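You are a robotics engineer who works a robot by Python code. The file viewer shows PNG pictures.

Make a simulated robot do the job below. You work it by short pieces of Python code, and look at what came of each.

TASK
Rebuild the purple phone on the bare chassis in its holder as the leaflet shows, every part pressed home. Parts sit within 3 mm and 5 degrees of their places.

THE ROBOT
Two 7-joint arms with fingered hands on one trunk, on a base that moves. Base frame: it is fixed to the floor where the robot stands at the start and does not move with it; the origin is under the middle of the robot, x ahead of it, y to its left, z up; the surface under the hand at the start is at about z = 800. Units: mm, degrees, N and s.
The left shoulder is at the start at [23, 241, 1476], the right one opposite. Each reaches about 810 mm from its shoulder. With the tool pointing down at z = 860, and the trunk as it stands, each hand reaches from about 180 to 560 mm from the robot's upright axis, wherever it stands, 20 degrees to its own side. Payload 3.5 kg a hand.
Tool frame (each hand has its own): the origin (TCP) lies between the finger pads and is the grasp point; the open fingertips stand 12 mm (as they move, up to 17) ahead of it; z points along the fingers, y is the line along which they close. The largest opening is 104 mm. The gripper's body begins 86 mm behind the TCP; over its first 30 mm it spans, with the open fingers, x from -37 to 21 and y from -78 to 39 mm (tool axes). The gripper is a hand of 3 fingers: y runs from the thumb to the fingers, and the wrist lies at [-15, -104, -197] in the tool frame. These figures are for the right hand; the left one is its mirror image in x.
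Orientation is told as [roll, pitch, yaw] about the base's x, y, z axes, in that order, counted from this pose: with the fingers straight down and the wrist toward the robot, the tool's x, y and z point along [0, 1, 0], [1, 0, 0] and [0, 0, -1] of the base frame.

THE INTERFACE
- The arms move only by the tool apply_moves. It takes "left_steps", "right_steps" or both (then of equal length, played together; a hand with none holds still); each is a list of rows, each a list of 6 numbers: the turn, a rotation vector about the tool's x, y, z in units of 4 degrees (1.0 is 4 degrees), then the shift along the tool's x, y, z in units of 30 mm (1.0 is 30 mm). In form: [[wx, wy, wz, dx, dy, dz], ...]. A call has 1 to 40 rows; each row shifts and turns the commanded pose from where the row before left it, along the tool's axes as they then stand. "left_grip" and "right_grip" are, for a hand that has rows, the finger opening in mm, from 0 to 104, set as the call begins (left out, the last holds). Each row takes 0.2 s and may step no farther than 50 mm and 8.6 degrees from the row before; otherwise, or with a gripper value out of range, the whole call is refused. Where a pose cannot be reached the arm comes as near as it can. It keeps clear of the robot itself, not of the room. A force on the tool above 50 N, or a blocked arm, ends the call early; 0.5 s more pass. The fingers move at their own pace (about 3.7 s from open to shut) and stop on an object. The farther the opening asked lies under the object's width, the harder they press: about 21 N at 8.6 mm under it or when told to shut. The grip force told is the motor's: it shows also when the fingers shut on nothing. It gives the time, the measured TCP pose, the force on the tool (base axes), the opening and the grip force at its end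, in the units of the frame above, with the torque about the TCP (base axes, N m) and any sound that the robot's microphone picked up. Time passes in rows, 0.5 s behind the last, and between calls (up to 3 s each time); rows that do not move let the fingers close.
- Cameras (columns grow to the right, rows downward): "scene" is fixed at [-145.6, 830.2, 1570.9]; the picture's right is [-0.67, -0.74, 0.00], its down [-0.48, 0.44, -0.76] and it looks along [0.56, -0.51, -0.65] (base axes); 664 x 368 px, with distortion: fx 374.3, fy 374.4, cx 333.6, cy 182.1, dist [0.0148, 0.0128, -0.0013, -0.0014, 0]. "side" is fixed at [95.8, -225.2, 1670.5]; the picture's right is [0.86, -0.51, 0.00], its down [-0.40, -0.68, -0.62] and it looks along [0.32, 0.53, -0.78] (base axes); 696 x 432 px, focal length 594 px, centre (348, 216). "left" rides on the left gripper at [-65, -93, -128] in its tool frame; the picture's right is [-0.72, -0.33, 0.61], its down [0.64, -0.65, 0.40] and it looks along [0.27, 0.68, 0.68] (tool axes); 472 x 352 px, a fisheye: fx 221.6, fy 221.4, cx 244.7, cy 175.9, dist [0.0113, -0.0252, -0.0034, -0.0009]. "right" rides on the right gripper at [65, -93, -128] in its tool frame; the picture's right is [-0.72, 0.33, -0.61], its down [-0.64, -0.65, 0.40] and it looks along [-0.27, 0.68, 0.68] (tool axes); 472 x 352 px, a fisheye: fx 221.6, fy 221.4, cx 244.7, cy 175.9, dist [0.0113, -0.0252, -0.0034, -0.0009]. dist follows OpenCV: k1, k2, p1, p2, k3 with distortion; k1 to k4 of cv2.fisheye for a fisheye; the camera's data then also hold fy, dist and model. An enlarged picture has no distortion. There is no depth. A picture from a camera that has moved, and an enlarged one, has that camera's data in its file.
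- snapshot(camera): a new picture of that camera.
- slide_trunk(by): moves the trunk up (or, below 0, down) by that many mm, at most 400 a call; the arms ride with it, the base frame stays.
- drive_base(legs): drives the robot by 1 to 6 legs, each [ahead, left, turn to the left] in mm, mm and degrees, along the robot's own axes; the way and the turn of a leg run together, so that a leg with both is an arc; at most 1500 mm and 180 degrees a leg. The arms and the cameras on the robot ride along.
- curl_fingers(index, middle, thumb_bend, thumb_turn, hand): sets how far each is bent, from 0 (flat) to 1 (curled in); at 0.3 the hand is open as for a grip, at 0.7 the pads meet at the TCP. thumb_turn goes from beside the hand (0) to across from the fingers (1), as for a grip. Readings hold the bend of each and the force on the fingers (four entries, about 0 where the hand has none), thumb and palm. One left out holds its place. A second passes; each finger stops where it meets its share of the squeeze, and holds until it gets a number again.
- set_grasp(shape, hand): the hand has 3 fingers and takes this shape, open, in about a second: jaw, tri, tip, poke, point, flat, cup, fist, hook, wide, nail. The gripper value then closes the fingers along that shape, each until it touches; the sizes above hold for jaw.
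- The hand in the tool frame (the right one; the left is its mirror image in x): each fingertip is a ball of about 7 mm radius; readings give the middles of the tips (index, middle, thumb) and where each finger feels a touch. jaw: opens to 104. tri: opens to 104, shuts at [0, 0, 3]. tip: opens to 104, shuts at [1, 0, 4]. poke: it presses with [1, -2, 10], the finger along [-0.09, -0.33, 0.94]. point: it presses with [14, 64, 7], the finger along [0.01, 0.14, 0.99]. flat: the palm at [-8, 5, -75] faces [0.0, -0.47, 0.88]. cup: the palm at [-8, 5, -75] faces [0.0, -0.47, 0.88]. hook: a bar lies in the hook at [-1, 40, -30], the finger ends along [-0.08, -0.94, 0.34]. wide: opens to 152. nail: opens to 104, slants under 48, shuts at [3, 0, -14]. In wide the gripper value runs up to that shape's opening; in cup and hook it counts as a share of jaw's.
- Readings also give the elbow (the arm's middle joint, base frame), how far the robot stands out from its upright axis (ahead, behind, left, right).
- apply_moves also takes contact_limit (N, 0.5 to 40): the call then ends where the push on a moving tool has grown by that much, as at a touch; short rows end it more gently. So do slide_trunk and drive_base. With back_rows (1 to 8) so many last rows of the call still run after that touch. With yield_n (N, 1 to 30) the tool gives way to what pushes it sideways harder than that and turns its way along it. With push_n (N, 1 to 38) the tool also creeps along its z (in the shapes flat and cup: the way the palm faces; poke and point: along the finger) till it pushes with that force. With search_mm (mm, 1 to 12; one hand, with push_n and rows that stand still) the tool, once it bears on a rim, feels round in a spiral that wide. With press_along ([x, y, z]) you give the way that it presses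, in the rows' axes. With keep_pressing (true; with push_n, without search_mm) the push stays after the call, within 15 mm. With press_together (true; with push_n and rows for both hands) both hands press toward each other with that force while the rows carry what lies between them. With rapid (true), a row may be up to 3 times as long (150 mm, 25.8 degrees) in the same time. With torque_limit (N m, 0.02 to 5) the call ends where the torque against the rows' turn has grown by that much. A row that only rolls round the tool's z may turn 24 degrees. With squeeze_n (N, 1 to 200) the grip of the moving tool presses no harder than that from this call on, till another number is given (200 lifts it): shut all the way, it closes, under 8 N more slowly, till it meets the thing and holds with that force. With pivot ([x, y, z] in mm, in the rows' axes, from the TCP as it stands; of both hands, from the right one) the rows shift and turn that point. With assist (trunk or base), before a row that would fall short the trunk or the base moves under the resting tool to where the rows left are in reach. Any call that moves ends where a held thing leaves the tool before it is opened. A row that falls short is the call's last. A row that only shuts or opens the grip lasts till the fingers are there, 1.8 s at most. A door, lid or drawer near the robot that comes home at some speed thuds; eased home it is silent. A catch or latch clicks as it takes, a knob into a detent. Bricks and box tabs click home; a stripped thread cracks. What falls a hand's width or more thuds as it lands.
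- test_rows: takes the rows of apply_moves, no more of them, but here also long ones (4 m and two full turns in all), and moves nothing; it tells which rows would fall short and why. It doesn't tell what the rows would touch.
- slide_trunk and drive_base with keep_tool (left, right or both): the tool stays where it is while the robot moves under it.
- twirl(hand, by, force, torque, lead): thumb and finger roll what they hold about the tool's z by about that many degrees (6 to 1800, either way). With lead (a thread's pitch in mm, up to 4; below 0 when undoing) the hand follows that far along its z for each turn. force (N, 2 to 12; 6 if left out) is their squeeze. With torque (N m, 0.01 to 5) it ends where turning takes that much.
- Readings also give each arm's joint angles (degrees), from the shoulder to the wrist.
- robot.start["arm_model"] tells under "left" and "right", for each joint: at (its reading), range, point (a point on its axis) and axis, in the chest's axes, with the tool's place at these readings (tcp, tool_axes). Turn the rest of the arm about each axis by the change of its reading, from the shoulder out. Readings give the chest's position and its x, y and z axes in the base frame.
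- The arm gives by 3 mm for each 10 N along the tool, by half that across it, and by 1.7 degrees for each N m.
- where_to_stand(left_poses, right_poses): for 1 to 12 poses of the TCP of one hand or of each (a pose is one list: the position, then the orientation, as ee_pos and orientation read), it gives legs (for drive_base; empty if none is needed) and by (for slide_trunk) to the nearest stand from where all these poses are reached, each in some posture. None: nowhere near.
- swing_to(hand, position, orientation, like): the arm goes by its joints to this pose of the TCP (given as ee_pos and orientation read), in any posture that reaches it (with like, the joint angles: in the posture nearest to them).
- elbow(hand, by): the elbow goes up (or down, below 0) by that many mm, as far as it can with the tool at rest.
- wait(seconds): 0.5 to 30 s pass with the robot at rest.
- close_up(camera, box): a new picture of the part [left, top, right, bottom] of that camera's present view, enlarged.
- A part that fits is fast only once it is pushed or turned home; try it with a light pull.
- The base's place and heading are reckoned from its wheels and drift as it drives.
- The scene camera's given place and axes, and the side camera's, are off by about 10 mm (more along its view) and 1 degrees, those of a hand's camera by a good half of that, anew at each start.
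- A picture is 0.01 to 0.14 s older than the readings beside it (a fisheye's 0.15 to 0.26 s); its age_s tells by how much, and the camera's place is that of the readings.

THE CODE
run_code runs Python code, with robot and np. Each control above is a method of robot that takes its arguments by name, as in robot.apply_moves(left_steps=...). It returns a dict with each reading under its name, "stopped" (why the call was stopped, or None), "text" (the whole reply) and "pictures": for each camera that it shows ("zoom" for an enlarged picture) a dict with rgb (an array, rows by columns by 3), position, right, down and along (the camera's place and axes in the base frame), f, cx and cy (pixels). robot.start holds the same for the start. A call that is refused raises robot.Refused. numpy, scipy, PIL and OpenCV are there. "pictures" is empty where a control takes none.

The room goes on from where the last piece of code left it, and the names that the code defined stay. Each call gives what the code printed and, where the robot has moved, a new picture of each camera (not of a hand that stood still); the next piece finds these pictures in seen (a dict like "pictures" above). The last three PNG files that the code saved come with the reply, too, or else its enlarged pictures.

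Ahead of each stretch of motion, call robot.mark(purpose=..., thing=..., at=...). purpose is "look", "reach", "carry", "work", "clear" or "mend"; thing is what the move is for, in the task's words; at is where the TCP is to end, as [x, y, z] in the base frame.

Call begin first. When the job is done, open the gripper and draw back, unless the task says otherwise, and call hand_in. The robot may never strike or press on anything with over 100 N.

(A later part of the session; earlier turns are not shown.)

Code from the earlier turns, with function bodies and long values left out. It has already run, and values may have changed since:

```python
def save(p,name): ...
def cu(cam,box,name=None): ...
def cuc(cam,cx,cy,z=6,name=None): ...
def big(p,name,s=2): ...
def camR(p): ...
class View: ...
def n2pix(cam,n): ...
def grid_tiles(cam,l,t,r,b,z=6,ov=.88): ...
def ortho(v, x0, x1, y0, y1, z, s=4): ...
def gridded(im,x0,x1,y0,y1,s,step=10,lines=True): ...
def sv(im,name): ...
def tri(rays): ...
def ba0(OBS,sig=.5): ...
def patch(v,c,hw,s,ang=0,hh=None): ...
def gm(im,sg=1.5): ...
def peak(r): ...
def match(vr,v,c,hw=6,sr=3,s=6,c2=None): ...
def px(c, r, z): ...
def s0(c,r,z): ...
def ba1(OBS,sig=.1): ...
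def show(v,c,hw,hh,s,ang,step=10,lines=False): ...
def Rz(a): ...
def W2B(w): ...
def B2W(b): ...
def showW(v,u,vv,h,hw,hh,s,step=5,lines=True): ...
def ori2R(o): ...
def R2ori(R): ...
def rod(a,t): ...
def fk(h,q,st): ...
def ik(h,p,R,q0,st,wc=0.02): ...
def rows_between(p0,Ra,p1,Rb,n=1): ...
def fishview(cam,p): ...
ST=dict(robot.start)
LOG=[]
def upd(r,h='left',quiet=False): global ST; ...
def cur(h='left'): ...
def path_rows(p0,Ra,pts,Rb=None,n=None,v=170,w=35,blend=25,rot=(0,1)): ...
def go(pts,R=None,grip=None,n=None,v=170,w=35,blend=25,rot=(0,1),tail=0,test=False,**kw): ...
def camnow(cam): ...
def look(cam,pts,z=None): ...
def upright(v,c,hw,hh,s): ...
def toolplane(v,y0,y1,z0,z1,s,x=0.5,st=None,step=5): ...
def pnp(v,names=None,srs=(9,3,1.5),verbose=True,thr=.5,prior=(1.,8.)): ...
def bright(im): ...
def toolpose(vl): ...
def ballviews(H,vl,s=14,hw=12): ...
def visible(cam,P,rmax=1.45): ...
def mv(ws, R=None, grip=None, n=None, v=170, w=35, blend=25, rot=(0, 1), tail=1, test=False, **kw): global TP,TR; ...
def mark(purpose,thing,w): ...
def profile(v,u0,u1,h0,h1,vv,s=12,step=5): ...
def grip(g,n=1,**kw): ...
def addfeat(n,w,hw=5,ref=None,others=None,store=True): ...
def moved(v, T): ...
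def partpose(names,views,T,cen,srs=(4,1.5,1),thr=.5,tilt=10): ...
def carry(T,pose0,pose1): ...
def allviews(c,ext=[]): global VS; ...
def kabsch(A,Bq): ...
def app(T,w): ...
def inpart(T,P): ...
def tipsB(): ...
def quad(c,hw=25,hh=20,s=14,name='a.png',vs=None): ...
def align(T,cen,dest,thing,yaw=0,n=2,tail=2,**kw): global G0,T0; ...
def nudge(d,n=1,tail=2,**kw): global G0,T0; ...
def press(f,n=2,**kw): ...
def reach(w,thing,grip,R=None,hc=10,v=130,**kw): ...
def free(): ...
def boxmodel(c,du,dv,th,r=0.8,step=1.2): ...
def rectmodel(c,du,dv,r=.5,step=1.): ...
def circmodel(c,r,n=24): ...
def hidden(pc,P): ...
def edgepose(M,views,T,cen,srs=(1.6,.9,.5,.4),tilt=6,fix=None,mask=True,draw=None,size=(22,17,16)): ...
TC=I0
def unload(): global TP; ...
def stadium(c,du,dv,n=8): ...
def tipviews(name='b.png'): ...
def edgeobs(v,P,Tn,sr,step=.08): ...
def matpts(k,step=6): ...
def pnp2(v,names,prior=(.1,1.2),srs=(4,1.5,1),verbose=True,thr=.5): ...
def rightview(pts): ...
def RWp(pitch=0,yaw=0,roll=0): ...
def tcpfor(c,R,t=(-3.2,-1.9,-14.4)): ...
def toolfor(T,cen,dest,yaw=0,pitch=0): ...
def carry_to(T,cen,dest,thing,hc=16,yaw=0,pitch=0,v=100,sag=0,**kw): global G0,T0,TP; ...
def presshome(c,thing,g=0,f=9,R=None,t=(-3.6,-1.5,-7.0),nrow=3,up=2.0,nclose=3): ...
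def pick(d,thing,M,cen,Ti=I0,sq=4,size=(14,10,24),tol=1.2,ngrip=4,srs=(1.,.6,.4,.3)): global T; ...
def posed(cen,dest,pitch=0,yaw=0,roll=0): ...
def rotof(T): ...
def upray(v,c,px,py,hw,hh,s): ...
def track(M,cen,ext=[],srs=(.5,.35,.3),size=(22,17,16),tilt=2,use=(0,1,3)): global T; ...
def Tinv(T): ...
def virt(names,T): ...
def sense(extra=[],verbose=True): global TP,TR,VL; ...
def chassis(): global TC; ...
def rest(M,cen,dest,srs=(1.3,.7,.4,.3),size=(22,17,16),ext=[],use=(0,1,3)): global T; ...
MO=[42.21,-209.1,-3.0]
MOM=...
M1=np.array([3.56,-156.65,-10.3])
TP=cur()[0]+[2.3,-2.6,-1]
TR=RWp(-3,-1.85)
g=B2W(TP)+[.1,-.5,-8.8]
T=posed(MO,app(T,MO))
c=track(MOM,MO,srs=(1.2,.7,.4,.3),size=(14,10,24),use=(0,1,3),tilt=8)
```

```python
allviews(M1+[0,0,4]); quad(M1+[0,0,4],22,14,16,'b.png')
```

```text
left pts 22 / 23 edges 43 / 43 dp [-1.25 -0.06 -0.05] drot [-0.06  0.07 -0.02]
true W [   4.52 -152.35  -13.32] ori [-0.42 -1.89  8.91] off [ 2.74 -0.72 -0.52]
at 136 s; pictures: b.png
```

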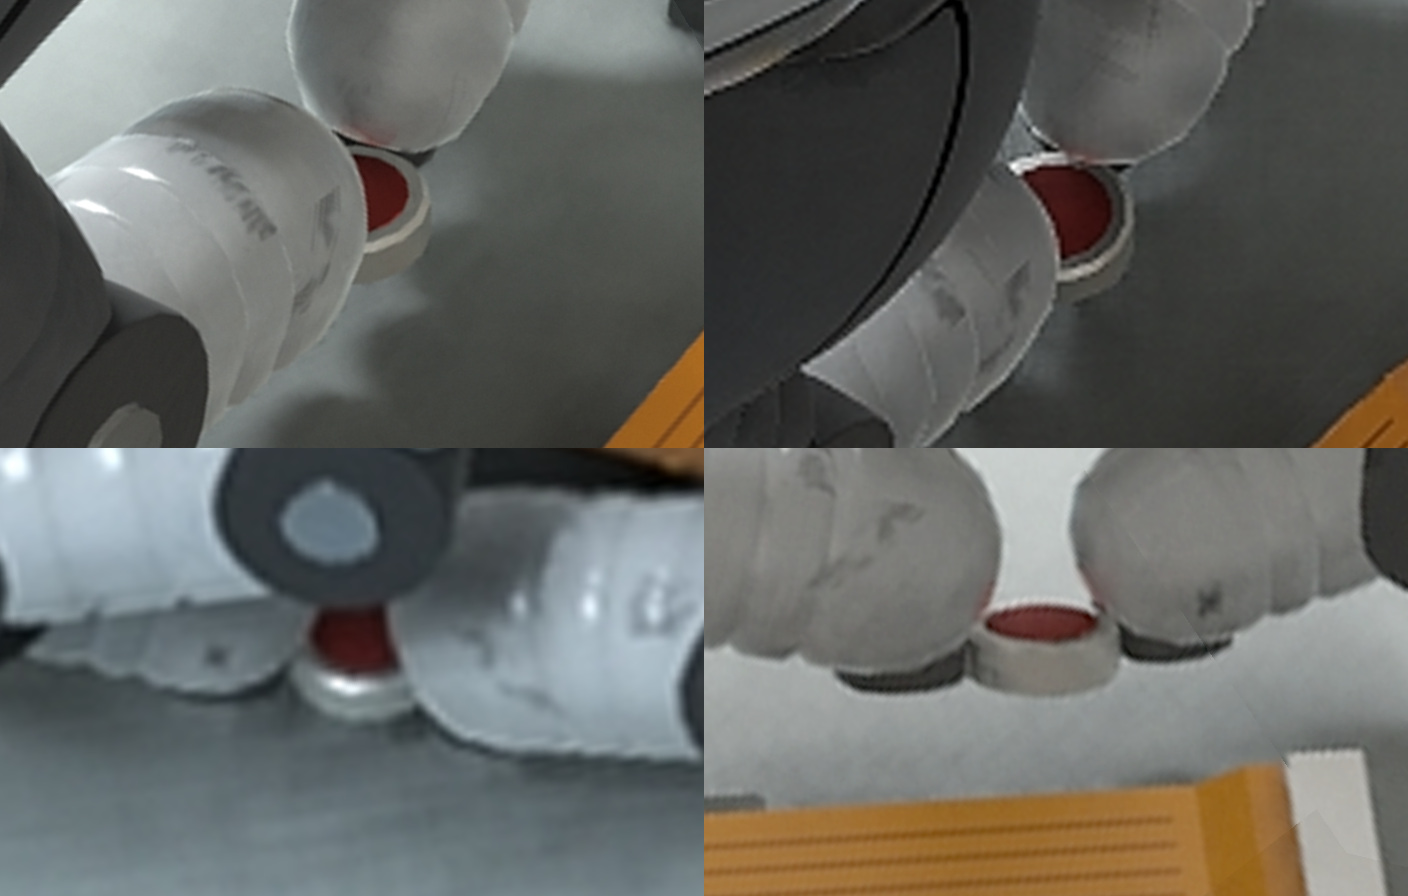

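```python
upd(robot.wait(seconds=.5))
allviews(M1+[0,0,4]); quad(M1+[0,0,4],22,14,16,'b.png')
```

```text
t 136.0 pos [343.4, 184.1, 804.9] W [   1.97 -150.94  -12.8 ] ori [-0.3, -2.0, 25.4] F [-0.1, 0.2, 0.6] gap 3.2 gf 3.2 ff [2.6, 0.0, 0.0, 0.0, 2.6, 0.0] tips [[-3.1, 6.6, -12.3], [8.6, -2.6, -53.9], [-3.3, -12.4, -14.6]] stopped None ['left_mean force: [0.08, 0.34, 0.12]', 'left_touch: [[-5.0, 3.9, -7.0], -, [-4.5, -6.8, -8.0]]', 'right_mean force: [-0.05, 0.27, -0.21]']
left pts 22 / 23 edges 43 / 43 dp [-1.19 -0.03 -0.14] drot [-0.03  0.05 -0.02]
true W [   4.45 -152.33  -13.32] ori [-0.4  -1.93  8.9 ] off [ 2.77 -0.62 -0.52]
at 136 s; pictures: scene, side, b.png
```

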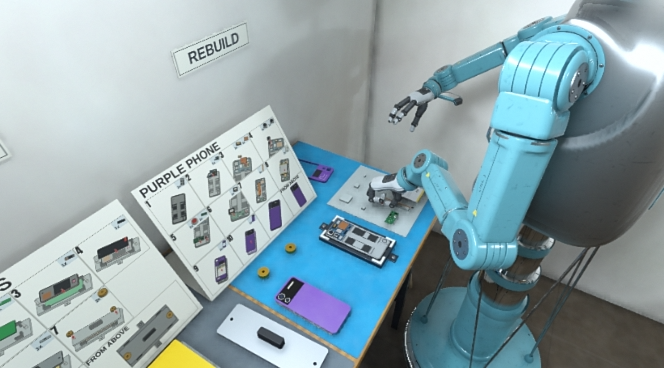

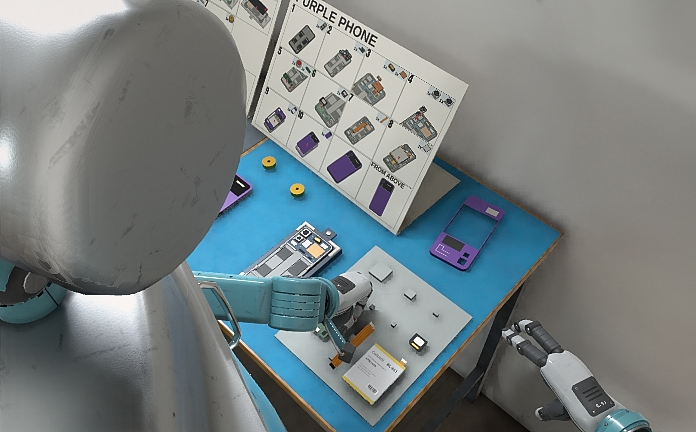

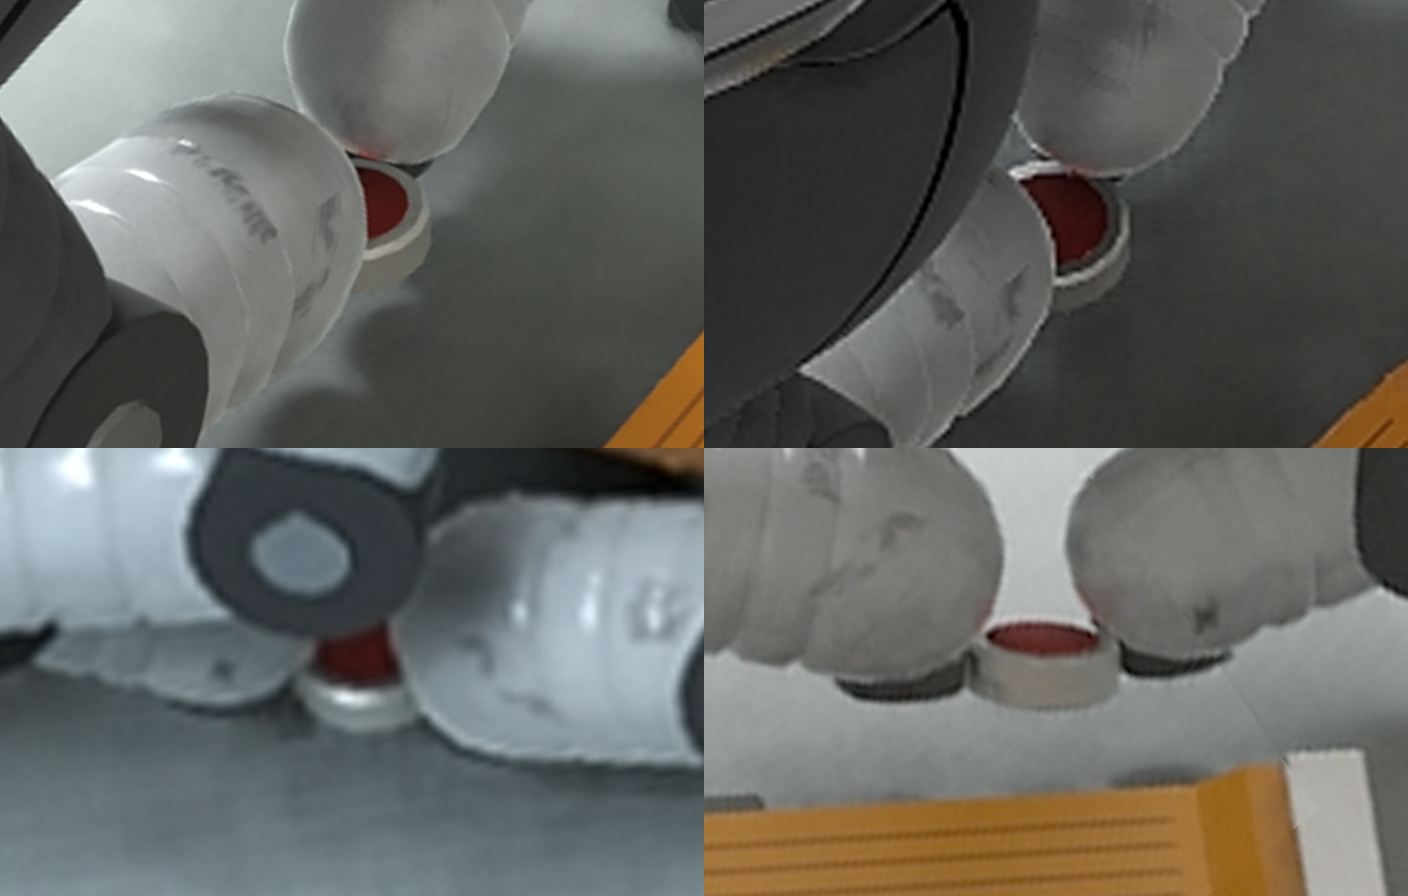

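```python
c0=W2B(M1+[0,0,4])
k=B2W(tri([upray(VS[0],c0,352,203,22,14,16),upray(VS[1],c0,1052-704,220,22,14,16),upray(VS[3],c0,1043-704,640-448,22,14,16)])); print(k)
T=edgepose(MOM,[VS[0],VS[1],VS[3]],posed(MO,k,roll=-6),MO,srs=(.5,.3),tilt=6,draw='b.png',size=(14,10,24)); print('motor in tool',TR.T@(W2B(app(T,MO))-TP))
Tt=T; T=posed(MO,app(T,MO))
seat=app(TC,[-65.15,-26.5,4.3]); print(seat)
carry_to(T,MO,seat+[0,0,5.5],'vibration motor',hc=13,v=120,yaw=-9)
if ST['stopped'] is None:
    T0=Tt
    chassis(); seat=app(TC,[-65.15,-26.5,4.3])
    c=track(MOM,MO,srs=(1.,.6,.3),size=(22,16,16),use=(0,1,2,3),tilt=8); print(seat,c-seat,B2W(tipsB())); print('motor in tool',TR.T@(W2B(app(T,MO))-TP))
```

```text
[   2.7  -157.19   -3.74]
part centre W [   2.73 -157.12   -3.81] rot(u,v,z) [-6.24  3.1   0.97] {'left': (6, 8), 'side': (10, 9), 'right': (23, 25)}
motor in tool [-4.54 -2.12 -9.56]
[-64.63 -26.94   4.18]
t 138.5 pos [243.8, 290.5, 818.0] W [-63.03 -20.49   0.3 ] ori [-0.1, -2.0, 16.5] F [-0.7, 0.6, 1.1] gap 3.2 gf 3.2 ff [2.7, 0.0, 0.0, 0.0, 2.6, 0.0] tips [[-3.1, 6.6, -12.3], [8.6, -2.6, -53.9], [-3.3, -12.4, -14.6]] stopped None ['left_mean force: [-0.23, -0.1, -0.25]', 'left_touch: [[-5.4, 2.9, -6.8], -, [-4.8, -7.1, -7.6]]', 'right_mean force: [-0.03, 0.11, 0.05]', "left joints allow a turn about the tool's z of: [70.0, -80.0]"]
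part centre W [ 0.55 -0.45 -0.19] rot(u,v,z) [ 0.01  0.   -0.01] {'side': [8, 8], 'scene': [14, 14], 'left': [0, 0], 'right': [10, 10]}
left pts 14 / 16 edges 64 / 70 dp [-0.54  0.09  1.26] drot [-0.15  0.07 -0.01]
true W [-59.84 -24.53   0.48] ori [-0.22 -1.87  0.13] off [ 4.21 -2.95  0.18]
pred [-62.26 -29.03   9.98]
part centre W [-62.47 -29.01   9.73] rot(u,v,z) [-5.74  3.21 -7.88] {'left': (6, 8), 'side': (15, 15), 'scene': (10, 13), 'right': (27, 28)}
[-64.61 -26.94   4.11] [ 2.14 -2.07  5.62] [[-53.64 -27.56  13.  ]
 [-64.22 -15.73  54.23]
 [-72.7  -27.8   14.68]]
motor in tool [-4.52 -2.33 -9.32]
at 139 s; pictures: scene, left, side, b.png, a.png
```

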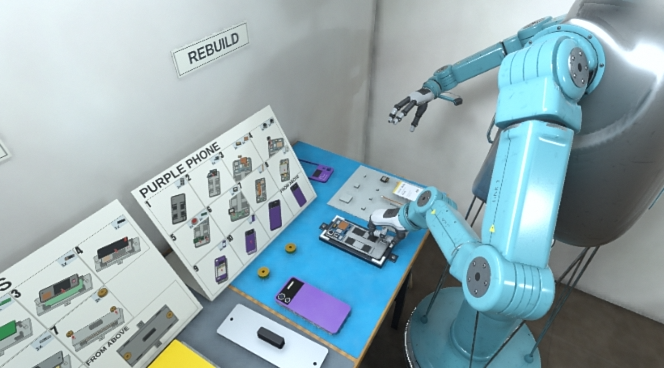

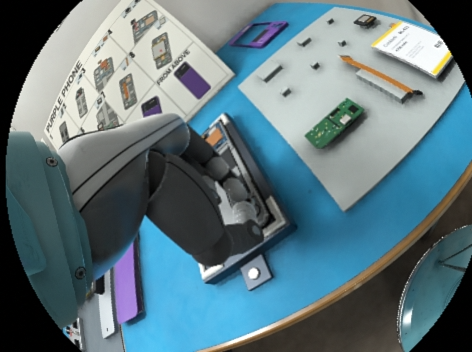

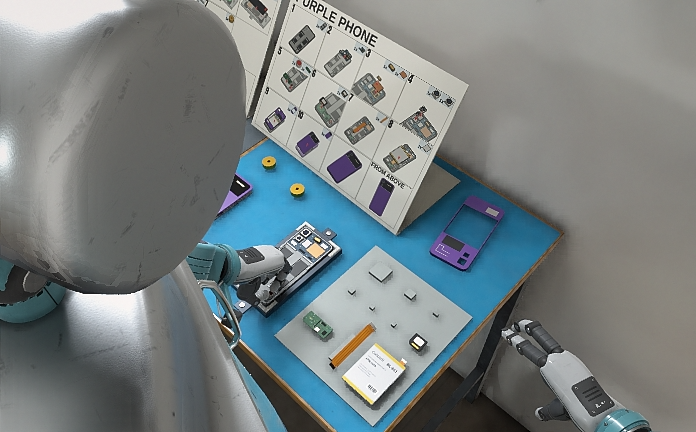

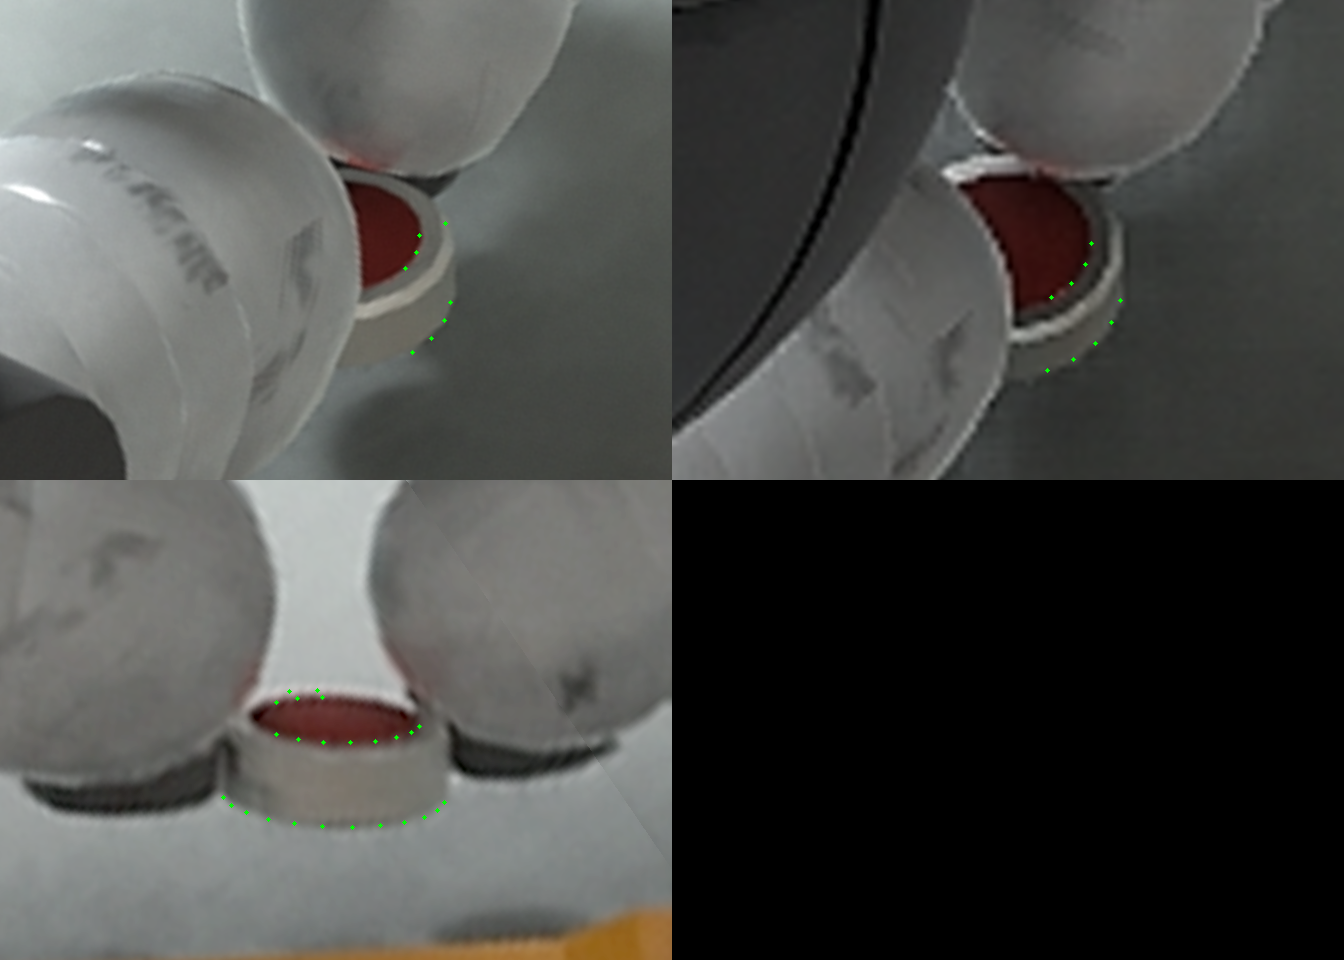

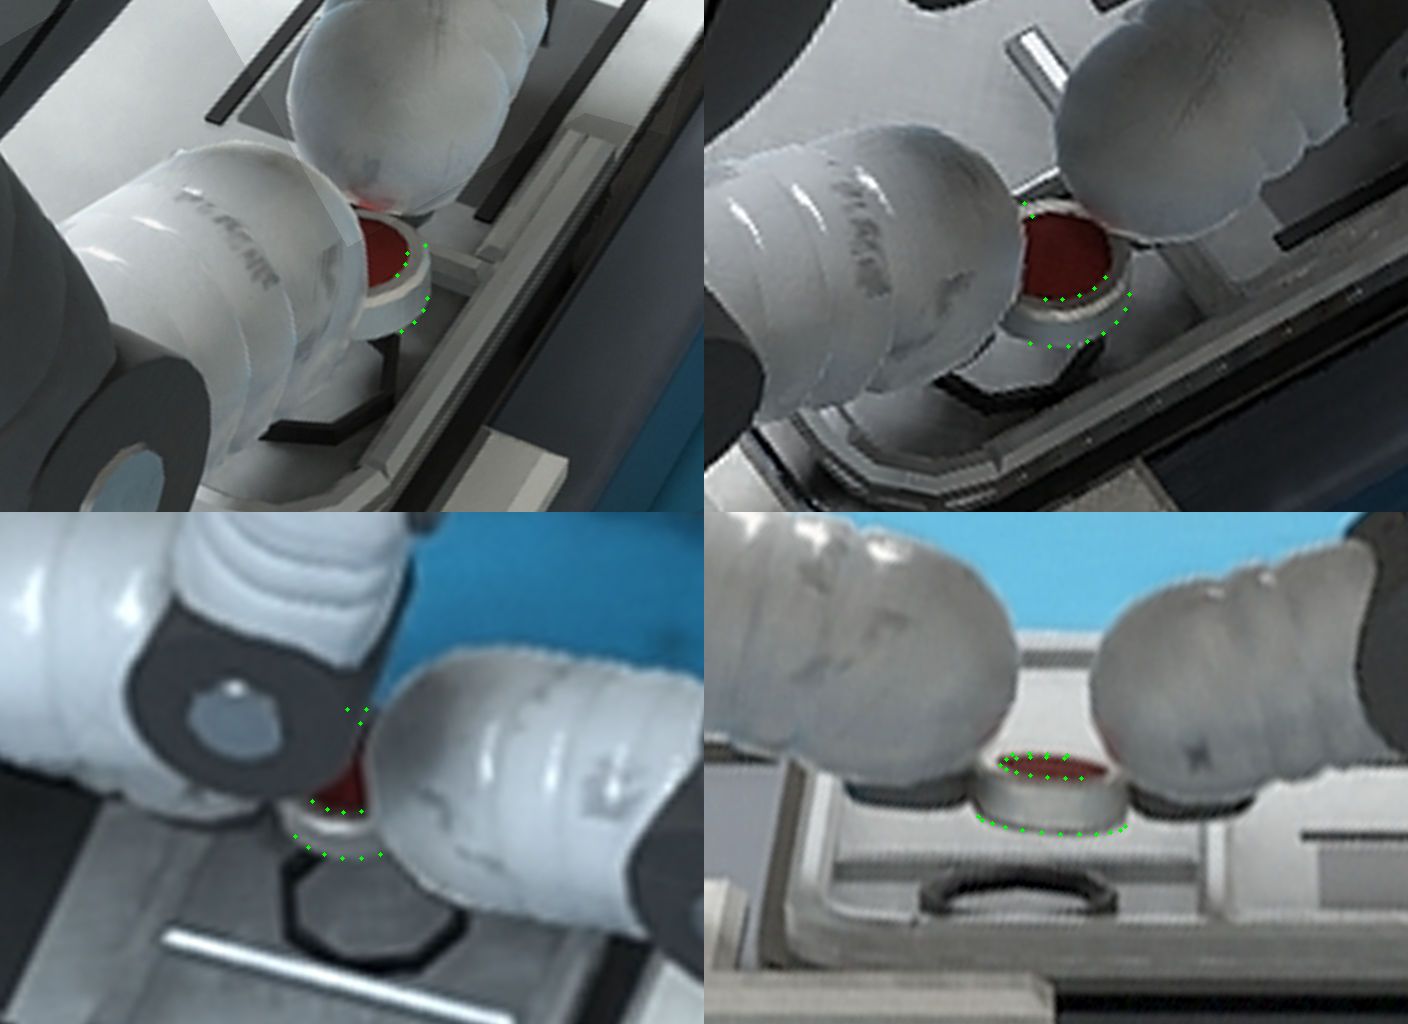

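```python
d=np.array([-2.0,2.2,-4.7]); mark('carry','vibration motor',B2W(TP)+d)
nudge(d,n=2)
chassis(); seat=app(TC,[-65.15,-26.5,4.3])
c=track(MOM,MO,srs=(.8,.5,.3),size=(18,13,19),use=(0,1,2,3),tilt=8); print(seat,c-seat,B2W(tipsB()))
```

```text
t 139.4 pos [239.6, 291.4, 815.3] W [-66.79 -18.43  -2.4 ] ori [-0.1, -2.0, 16.5] F [0.1, -0.5, 0.1] gap 3.2 gf 3.2 ff [2.7, 0.1, 0.1, 0.0, 2.5, 0.0] tips [[-3.1, 6.6, -12.3], [8.6, -2.6, -53.9], [-3.3, -12.4, -14.6]] stopped None ['left_mean force: [0.26, 0.15, -0.16]', 'left_touch: [[-4.4, 2.9, -7.8], -, [-4.7, -7.4, -8.4]]', 'right_mean force: [-0.15, 0.31, 0.05]', "left joints allow a turn about the tool's z of: [70.0, -80.0]"]
part centre W [ 0.2  -0.2  -0.25] rot(u,v,z) [ 0.01  0.   -0.02] {'side': [7, 8], 'scene': [13, 14], 'left': [0, 0], 'right': [10, 10]}
left pts 15 / 17 edges 71 / 72 dp [-0.14 -1.14  0.69] drot [ 0.01  0.09 -0.08]
true W [-62.9  -22.03  -3.43] ori [-0.17 -1.89  0.16] off [ 4.76 -2.34 -1.02]
pred [-65.53 -26.52   5.82]
part centre W [-65.58 -26.27   5.83] rot(u,v,z) [-5.08  4.39 -1.57] {'left': (3, 7), 'side': (15, 14), 'scene': (11, 15), 'right': (19, 25)}
[-64.96 -26.68   4.05] [-0.62  0.42  1.78] [[-56.7  -25.07   9.09]
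 [-67.3  -13.27  50.33]
 [-75.77 -25.32  10.77]]
at 139 s; pictures: scene, left, side, a.png
```

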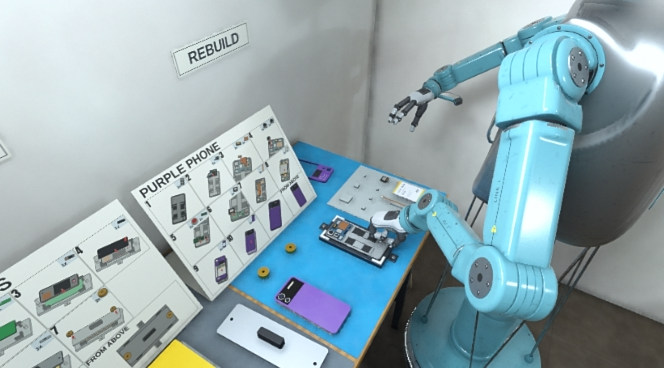

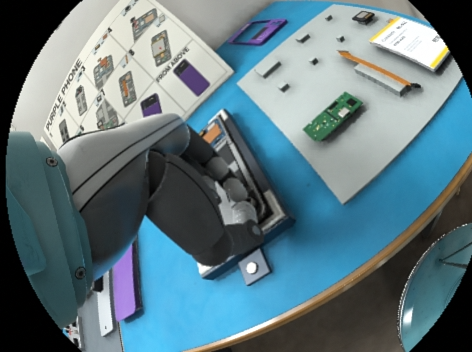

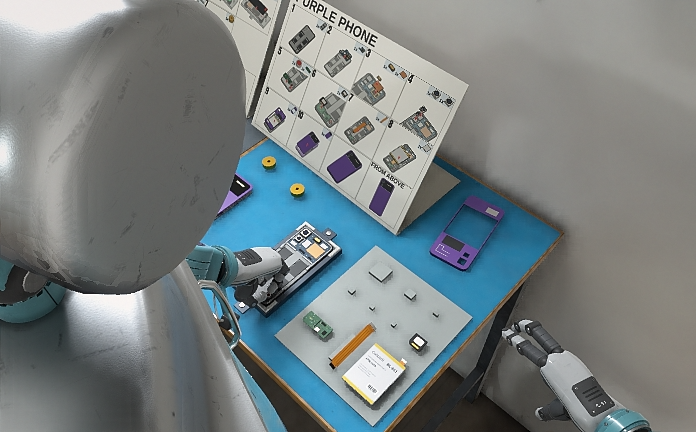

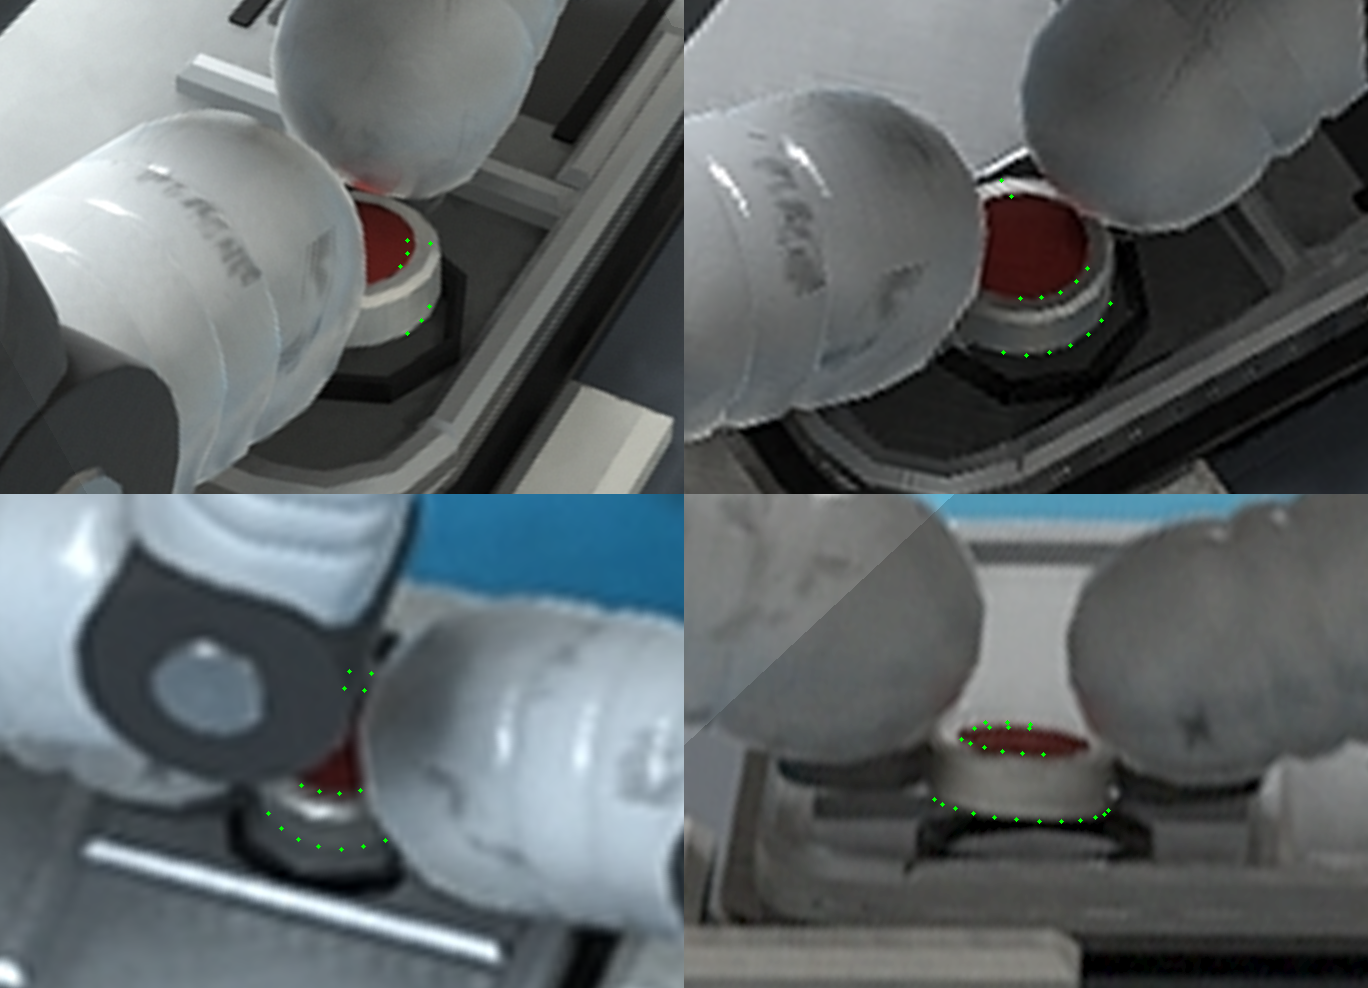

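```python
nudge([.5,-.1,-.8],n=1)
chassis(); seat=app(TC,[-65.15,-26.5,4.3])
c=track(MOM,MO,srs=(.8,.5,.3),size=(18,13,19),use=(0,1,2,3),tilt=8); print(seat,c-seat,B2W(tipsB()))
if np.linalg.norm((c-seat)[:2]-[.1,.2])<.75:
    grip(13,2); chassis(); seat=app(TC,[-65.15,-26.5,4.3]); rest(MOM,MO,seat,use=(0,1,2,3),size=(18,13,19))
```

```text
t 140.1 pos [239.6, 291.4, 815.3] W [-66.79 -18.43  -2.4 ] ori [-0.1, -2.0, 16.5] F [0.5, 0.6, -0.4] gap 3.2 gf 3.3 ff [2.7, 0.0, 0.0, 0.0, 2.5, 0.0] tips [[-3.1, 6.6, -12.3], [8.6, -2.6, -53.9], [-3.3, -12.4, -14.6]] stopped None ['left_mean force: [0.1, 0.19, -0.35]', 'left_touch: [[-4.4, 2.7, -7.3], -, [-5.3, -7.4, -8.0]]', 'right_mean force: [-0.3, -0.47, -0.19]', "left joints allow a turn about the tool's z of: [70.0, -80.0]"]
part centre W [ 0.1  -0.15 -0.2 ] rot(u,v,z) [ 0.01  0.   -0.03] {'side': [8, 8], 'scene': [14, 14], 'left': [0, 0], 'right': [10, 10]}
left pts 15 / 16 edges 70 / 71 dp [-0.43 -0.84  0.51] drot [ 0.03  0.1  -0.07]
true W [-63.05 -21.71  -3.6 ] ori [-0.15 -1.88  0.17] off [ 4.53 -2.07 -1.19]
pred [-65.72 -25.95   5.66]
part centre W [-65.52 -26.19   5.8 ] rot(u,v,z) [-5.12  3.5  -0.88] {'left': (8, 8), 'side': (14, 15), 'scene': (11, 15), 'right': (21, 28)}
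[-65.06 -26.62   4.1 ] [-0.46  0.42  1.71] [[-56.84 -24.76   8.92]
 [-67.44 -12.98  50.17]
 [-75.91 -25.01  10.6 ]]
t 141.4 pos [239.6, 291.4, 815.4] W [-66.79 -18.43  -2.3 ] ori [-0.1, -2.0, 16.5] F [-0.2, -0.7, -0.3] gap 13.9 gf 0.1 ff [0.0, 0.1, 0.0, 0.1, 0.0, 0.0] tips [[-3.3, 13.4, -14.3], [8.5, -3.8, -48.0], [-2.7, -14.8, -14.3]] stopped None ['left_mean force: [0.01, 0.16, 0.2]', 'right_mean force: [0.0, -0.16, 0.2]', "left joints allow a turn about the tool's z of: [70.0, -80.0]"]
part centre W [ 0.1  -0.15 -0.19] rot(u,v,z) [ 0.01  0.   -0.04] {'side': [8, 8], 'scene': [14, 14], 'left': [0, 0], 'right': [9, 9]}
left pts 16 / 17 edges 70 / 71 dp [-0.36 -0.85  0.55] drot [ 0.03  0.09 -0.07]
true W [-63.08 -21.72  -3.55] ori [-0.15 -1.88  0.17] off [ 4.5  -2.09 -1.25]
part centre W [-65.42 -26.42   4.19] rot(u,v,z) [-2.34 -0.28 -0.09] {'left': (15, 24), 'side': (29, 41), 'scene': (24, 39), 'right': (37, 44)}
from seat [-0.35  0.19  0.09]
at 141 s; pictures: scene, left, side, a.png
```

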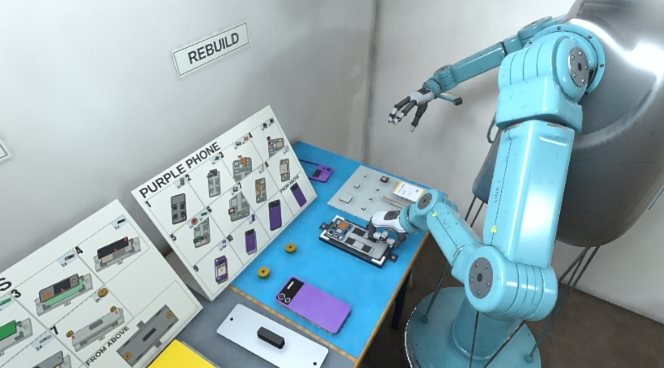

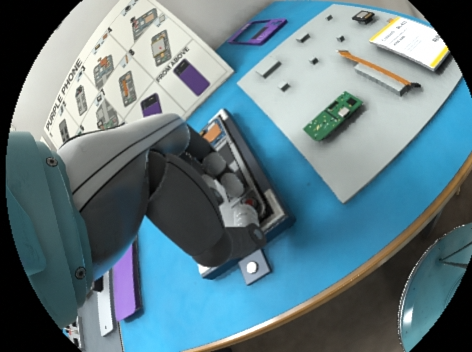

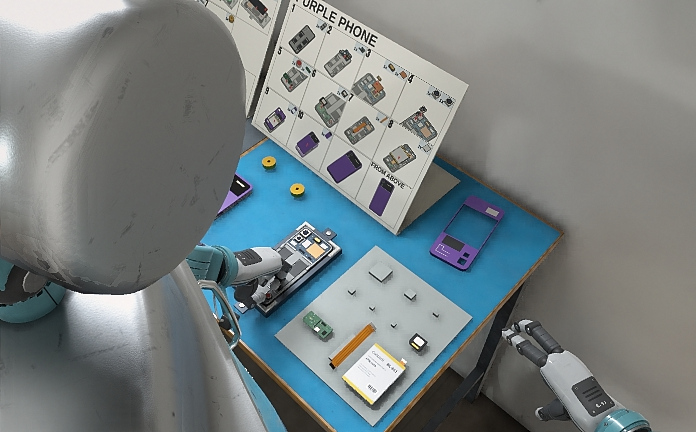

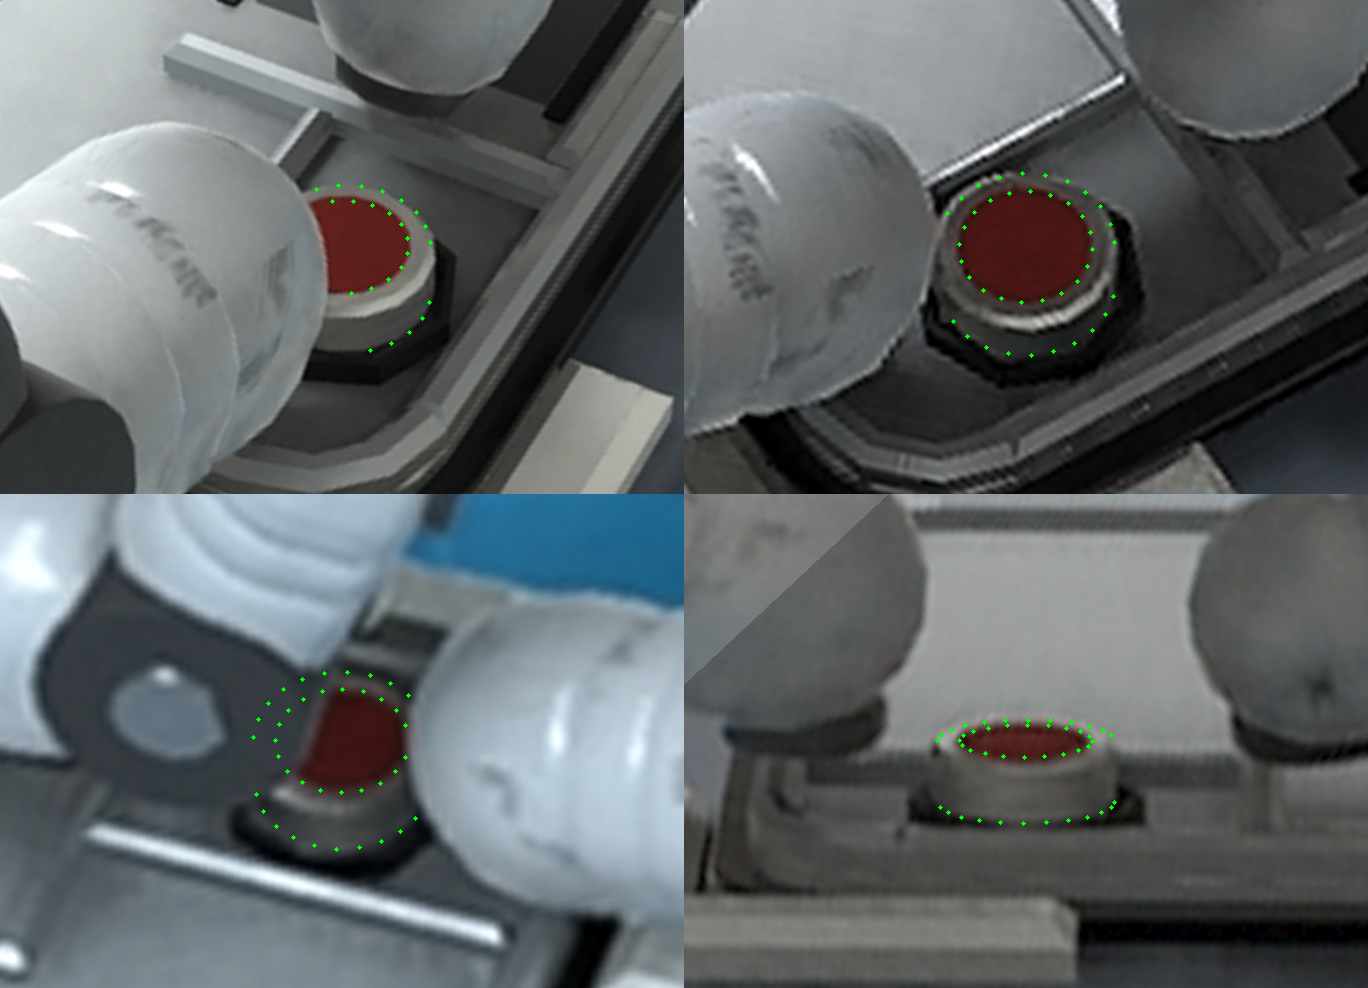

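```python
r=presshome(app(T,MO),'vibration motor',R=RWp(-2,0),t=(-3.1,-1.5,-7.0),up=2.6)
```

```text
t 142.2 pos [240.7, 289.8, 816.5] W [-66.2  -20.27  -1.2 ] ori [-0.2, -2.0, 16.1] F [-0.3, 0.3, 0.0] gap 14.0 gf 0.1 ff [0.1, 0.0, 0.0, 0.1, 0.0, 0.0] tips [[-3.3, 13.4, -14.3], [8.6, -3.8, -47.2], [-2.7, -14.8, -14.3]] stopped None ["left joints allow a turn about the tool's z of: [70.0, -80.0]"]
t 143.5 pos [240.8, 289.8, 816.5] W [-66.1 -20.3  -1.2] ori [-0.2, -2.0, 16.1] F [0.6, 0.3, 0.0] gap 0.1 gf 2.9 ff [0.0, 0.1, 0.1, 0.1, 0.0, 0.1] tips [[-4.0, 5.7, -12.9], [8.6, -3.8, -47.2], [-3.1, -6.9, -14.8]] stopped None ['left_mean force: [0.12, 0.13, 0.11]', 'right_mean force: [0.07, 0.1, 0.04]', "left joints allow a turn about the tool's z of: [70.0, -80.0]"]
t 144.5 pos [241.0, 290.3, 810.6] W [-65.77 -19.88  -7.1 ] ori [-0.3, -2.3, 16.2] F [-2.0, 1.1, 8.8] gap 0.1 gf 2.7 ff [0.1, 0.0, 0.1, 0.0, 7.6, 0.0] tips [[-5.6, 4.0, -14.4], [7.9, -4.5, -53.7], [-2.0, -8.1, -15.3]] stopped None ['left_mean force: [-1.12, 0.73, 4.45]', 'left_touch: [-, -, [-3.0, -4.8, -10.2]]', 'right_mean force: [-0.03, 0.11, -0.1]', "left joints allow a turn about the tool's z of: [70.0, -80.0]", 'heard: snap']
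at 145 s; pictures: scene, left, side
```

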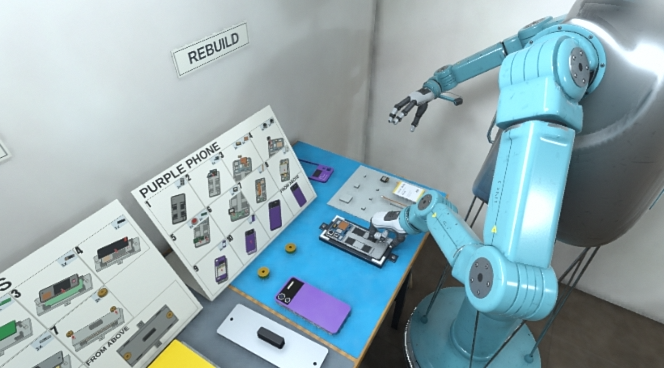

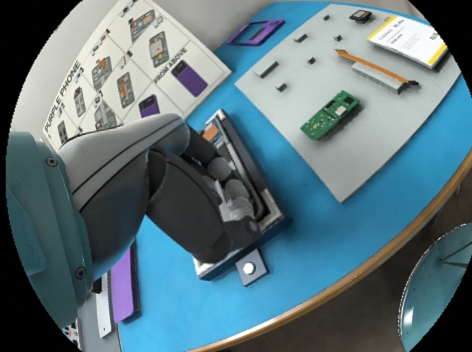

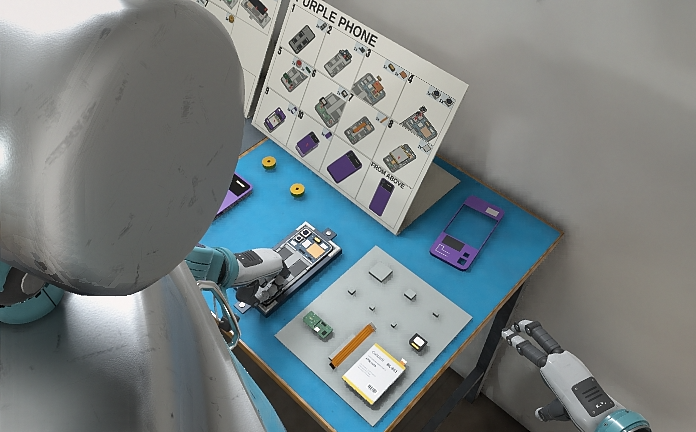

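```python
SB=[-44.25,-119.45,-5.6]
allviews(SB,[[-44,-100,-5],[-44,-140,-5]])
sv(np.vstack([showW(VS[0],SB[0],SB[1],-5.6,32,16,20,5),showW(VS[1],SB[0],SB[1],-5.6,32,16,20,5)]),'a.png')
quad(SB,32,20,11,'b.png')
for l in LOG:
    if 'time_s' in l and 30<l['time_s']<70: print(l['time_s'],B2W(l['left_ee_pos']),l['left_orientation'],l['left_finger_gap'],l['left_grip_force'],l['left_fingertips'][::2],l.get('left_touch'))
```

```text
left pts 16 / 17 edges 71 / 73 dp [-0.31 -0.88  0.32] drot [-0.04  0.12  0.04]
true W [-62.73 -23.05  -6.24] ori [-0.22 -2.06 -0.37] off [ 3.82 -2.17  0.86]
31.8 [ 105.76 -112.31   -2.3 ] [0.2, 0.0, 16.4] 47.6 0.2 [[-0.5, 30.4, -14.1], [-0.9, -31.8, -14.6]] None
33.0 [ 102.78 -111.11  -16.7 ] [0.3, 0.1, 14.7] 47.7 0.1 [[-0.5, 30.4, -14.1], [-0.3, -30.5, -14.1]] [None, None, [0.7, -54.6, -13.5]]
34.8 [ 103.05 -111.61  -16.5 ] [0.2, 0.1, 14.7] 40.8 5.1 [[-2.0, 26.5, -14.0], [-1.6, -28.2, -14.8]] [[-2.5, 23.5, -11.4], None, [-1.2, -22.7, -11.7]]
36.7 [  96.32 -111.06   -9.  ] [0.2, 0.1, 14.7] 37.8 5.0 [[-0.6, 26.4, -13.9], [-2.4, -26.9, -14.7]] [[0.2, 23.1, -8.8], None, [-4.1, -23.4, -9.1]]
37.7 [  96.19 -110.81   -9.1 ] [0.3, 0.1, 14.7] 37.5 5.1 [[-0.6, 26.4, -13.9], [-2.4, -26.9, -14.7]] [[0.1, 22.5, -9.0], None, [-3.7, -23.2, -8.5]]
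40.2 [56.33 -1.02 -2.7 ] [0.0, 0.3, 15.3] 37.5 4.9 [[-0.6, 26.4, -13.9], [-2.4, -26.9, -14.7]] [[0.4, 22.3, -8.6], None, [-4.7, -23.4, -9.2]]
41.1 [54.15 -0.27 -4.5 ] [0.9, 0.4, 15.8] 37.5 5.2 [[-0.6, 26.4, -13.9], [-2.4, -26.9, -14.7]] [[0.7, 23.4, -8.5], None, [-3.9, -22.4, -8.4]]
41.8 [52.84  1.27 -4.9 ] [0.9, 0.2, 15.8] 37.5 4.7 [[-0.6, 26.4, -13.9], [-2.4, -26.9, -14.7]] [[-0.9, 23.0, -9.2], None, [-3.7, -22.9, -8.9]]
42.9 [52.91  1.15 -4.5 ] [1.0, 0.2, 15.8] 37.0 4.9 [[-0.6, 26.4, -13.9], [-1.5, -27.0, -15.2]] [[-0.6, 24.0, -7.8], None, [-2.8, -22.8, -9.4]]
43.7 [53.28  0.31 -4.6 ] [0.9, 0.1, 15.8] 37.0 4.7 [[-0.6, 26.4, -13.9], [-1.5, -27.0, -15.2]] [[-1.2, 23.6, -7.8], None, [-2.7, -22.3, -8.3]]
44.2 [53.33 -0.23 -4.7 ] [1.0, 0.2, 15.8] 37.0 5.2 [[-1.2, 25.1, -13.7], [-1.5, -27.0, -15.2]] [[-0.8, 22.6, -7.8], None, [-2.4, -23.4, -9.2]]
45.6 [54.09  0.9  -4.9 ] [1.0, 0.4, 15.7] 45.1 0.1 [[-0.9, 30.5, -13.8], [-1.1, -29.9, -15.0]] None
47.1 [54.61 -0.51 -0.4 ] [0.1, -0.2, 16.2] 22.1 0.0 [[-2.6, 17.6, -14.1], [-1.6, -17.5, -14.0]] None
48.0 [54.57 -1.33 -6.7 ] [0.0, -0.6, 16.2] 14.4 0.2 [[-2.8, 12.5, -15.3], [-1.6, -15.6, -15.9]] [[-6.3, 10.7, -7.7], None, [-1.9, -13.0, -8.7]]
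51.0 [  99.95 -187.7   -10.5 ] [0.2, 0.0, 16.7] 29.2 0.1 [[-1.9, 20.9, -13.6], [-2.3, -21.1, -15.4]] None
52.2 [ 104.2  -187.09  -18.2 ] [0.1, 0.0, 16.6] 29.2 0.1 [[-1.9, 20.9, -13.6], [-2.3, -21.1, -15.4]] None
53.9 [ 103.98 -187.13  -15.2 ] [0.1, 0.0, 16.6] 15.7 4.8 [[-3.2, 14.1, -13.1], [-2.7, -17.0, -14.5]] [[-2.0, 9.8, -8.7], None, [-2.9, -12.0, -8.6]]
55.0 [ 104.48 -185.82  -11.6 ] [0.1, 0.0, 16.6] 15.7 4.9 [[-2.5, 13.7, -13.5], [-2.7, -17.0, -14.5]] [[-1.1, 11.0, -8.5], None, [-3.7, -12.3, -9.2]]
58.5 [ 50.43 -11.68  -1.5 ] [-0.6, 1.1, 15.9] 15.7 5.0 [[-2.5, 13.7, -13.5], [-2.7, -17.0, -14.5]] [[-1.2, 9.8, -9.3], None, [-4.3, -11.9, -8.8]]
59.4 [ 53.68 -13.38  -4.9 ] [-0.6, 1.1, 15.9] 15.7 5.2 [[-2.5, 13.7, -13.5], [-2.7, -17.0, -14.5]] [[-1.6, 10.6, -9.4], None, [-4.2, -12.4, -9.0]]
61.0 [ 53.81 -13.31  -4.8 ] [-0.6, 1.1, 15.9] 22.2 0.1 [[-3.1, 18.1, -13.8], [-2.8, -19.6, -15.5]] None
62.1 [ 53.66 -11.71  -1.6 ] [0.0, -0.1, 16.5] 2.6 0.1 [[-4.0, 5.4, -12.7], [-2.1, -10.4, -14.1]] None
63.2 [ 53.55 -12.09  -7.6 ] [-0.2, -0.3, 16.5] 0.1 4.5 [[-4.6, 3.6, -14.9], [-3.3, -6.6, -15.8]] [[-6.9, 2.7, -11.0], None, None]
67.1 [ 104.52 -241.25   -3.6 ] [0.3, 0.0, 16.5] 13.1 0.1 [[-3.1, 13.5, -12.7], [-1.9, -13.7, -14.2]] None
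68.1 [ 104.71 -241.31  -19.9 ] [0.3, 0.1, 16.4] 13.1 0.0 [[-3.1, 13.5, -12.7], [-1.9, -13.7, -14.2]] None
69.5 [ 105.15 -241.23  -19.6 ] [0.3, -0.1, 16.4] 3.6 4.0 [[-4.3, 7.2, -12.3], [-2.1, -11.4, -16.1]] [[-1.6, 2.2, -12.2], None, [-3.3, -5.4, -15.0]]
at 145 s; pictures: a.png, b.png
```

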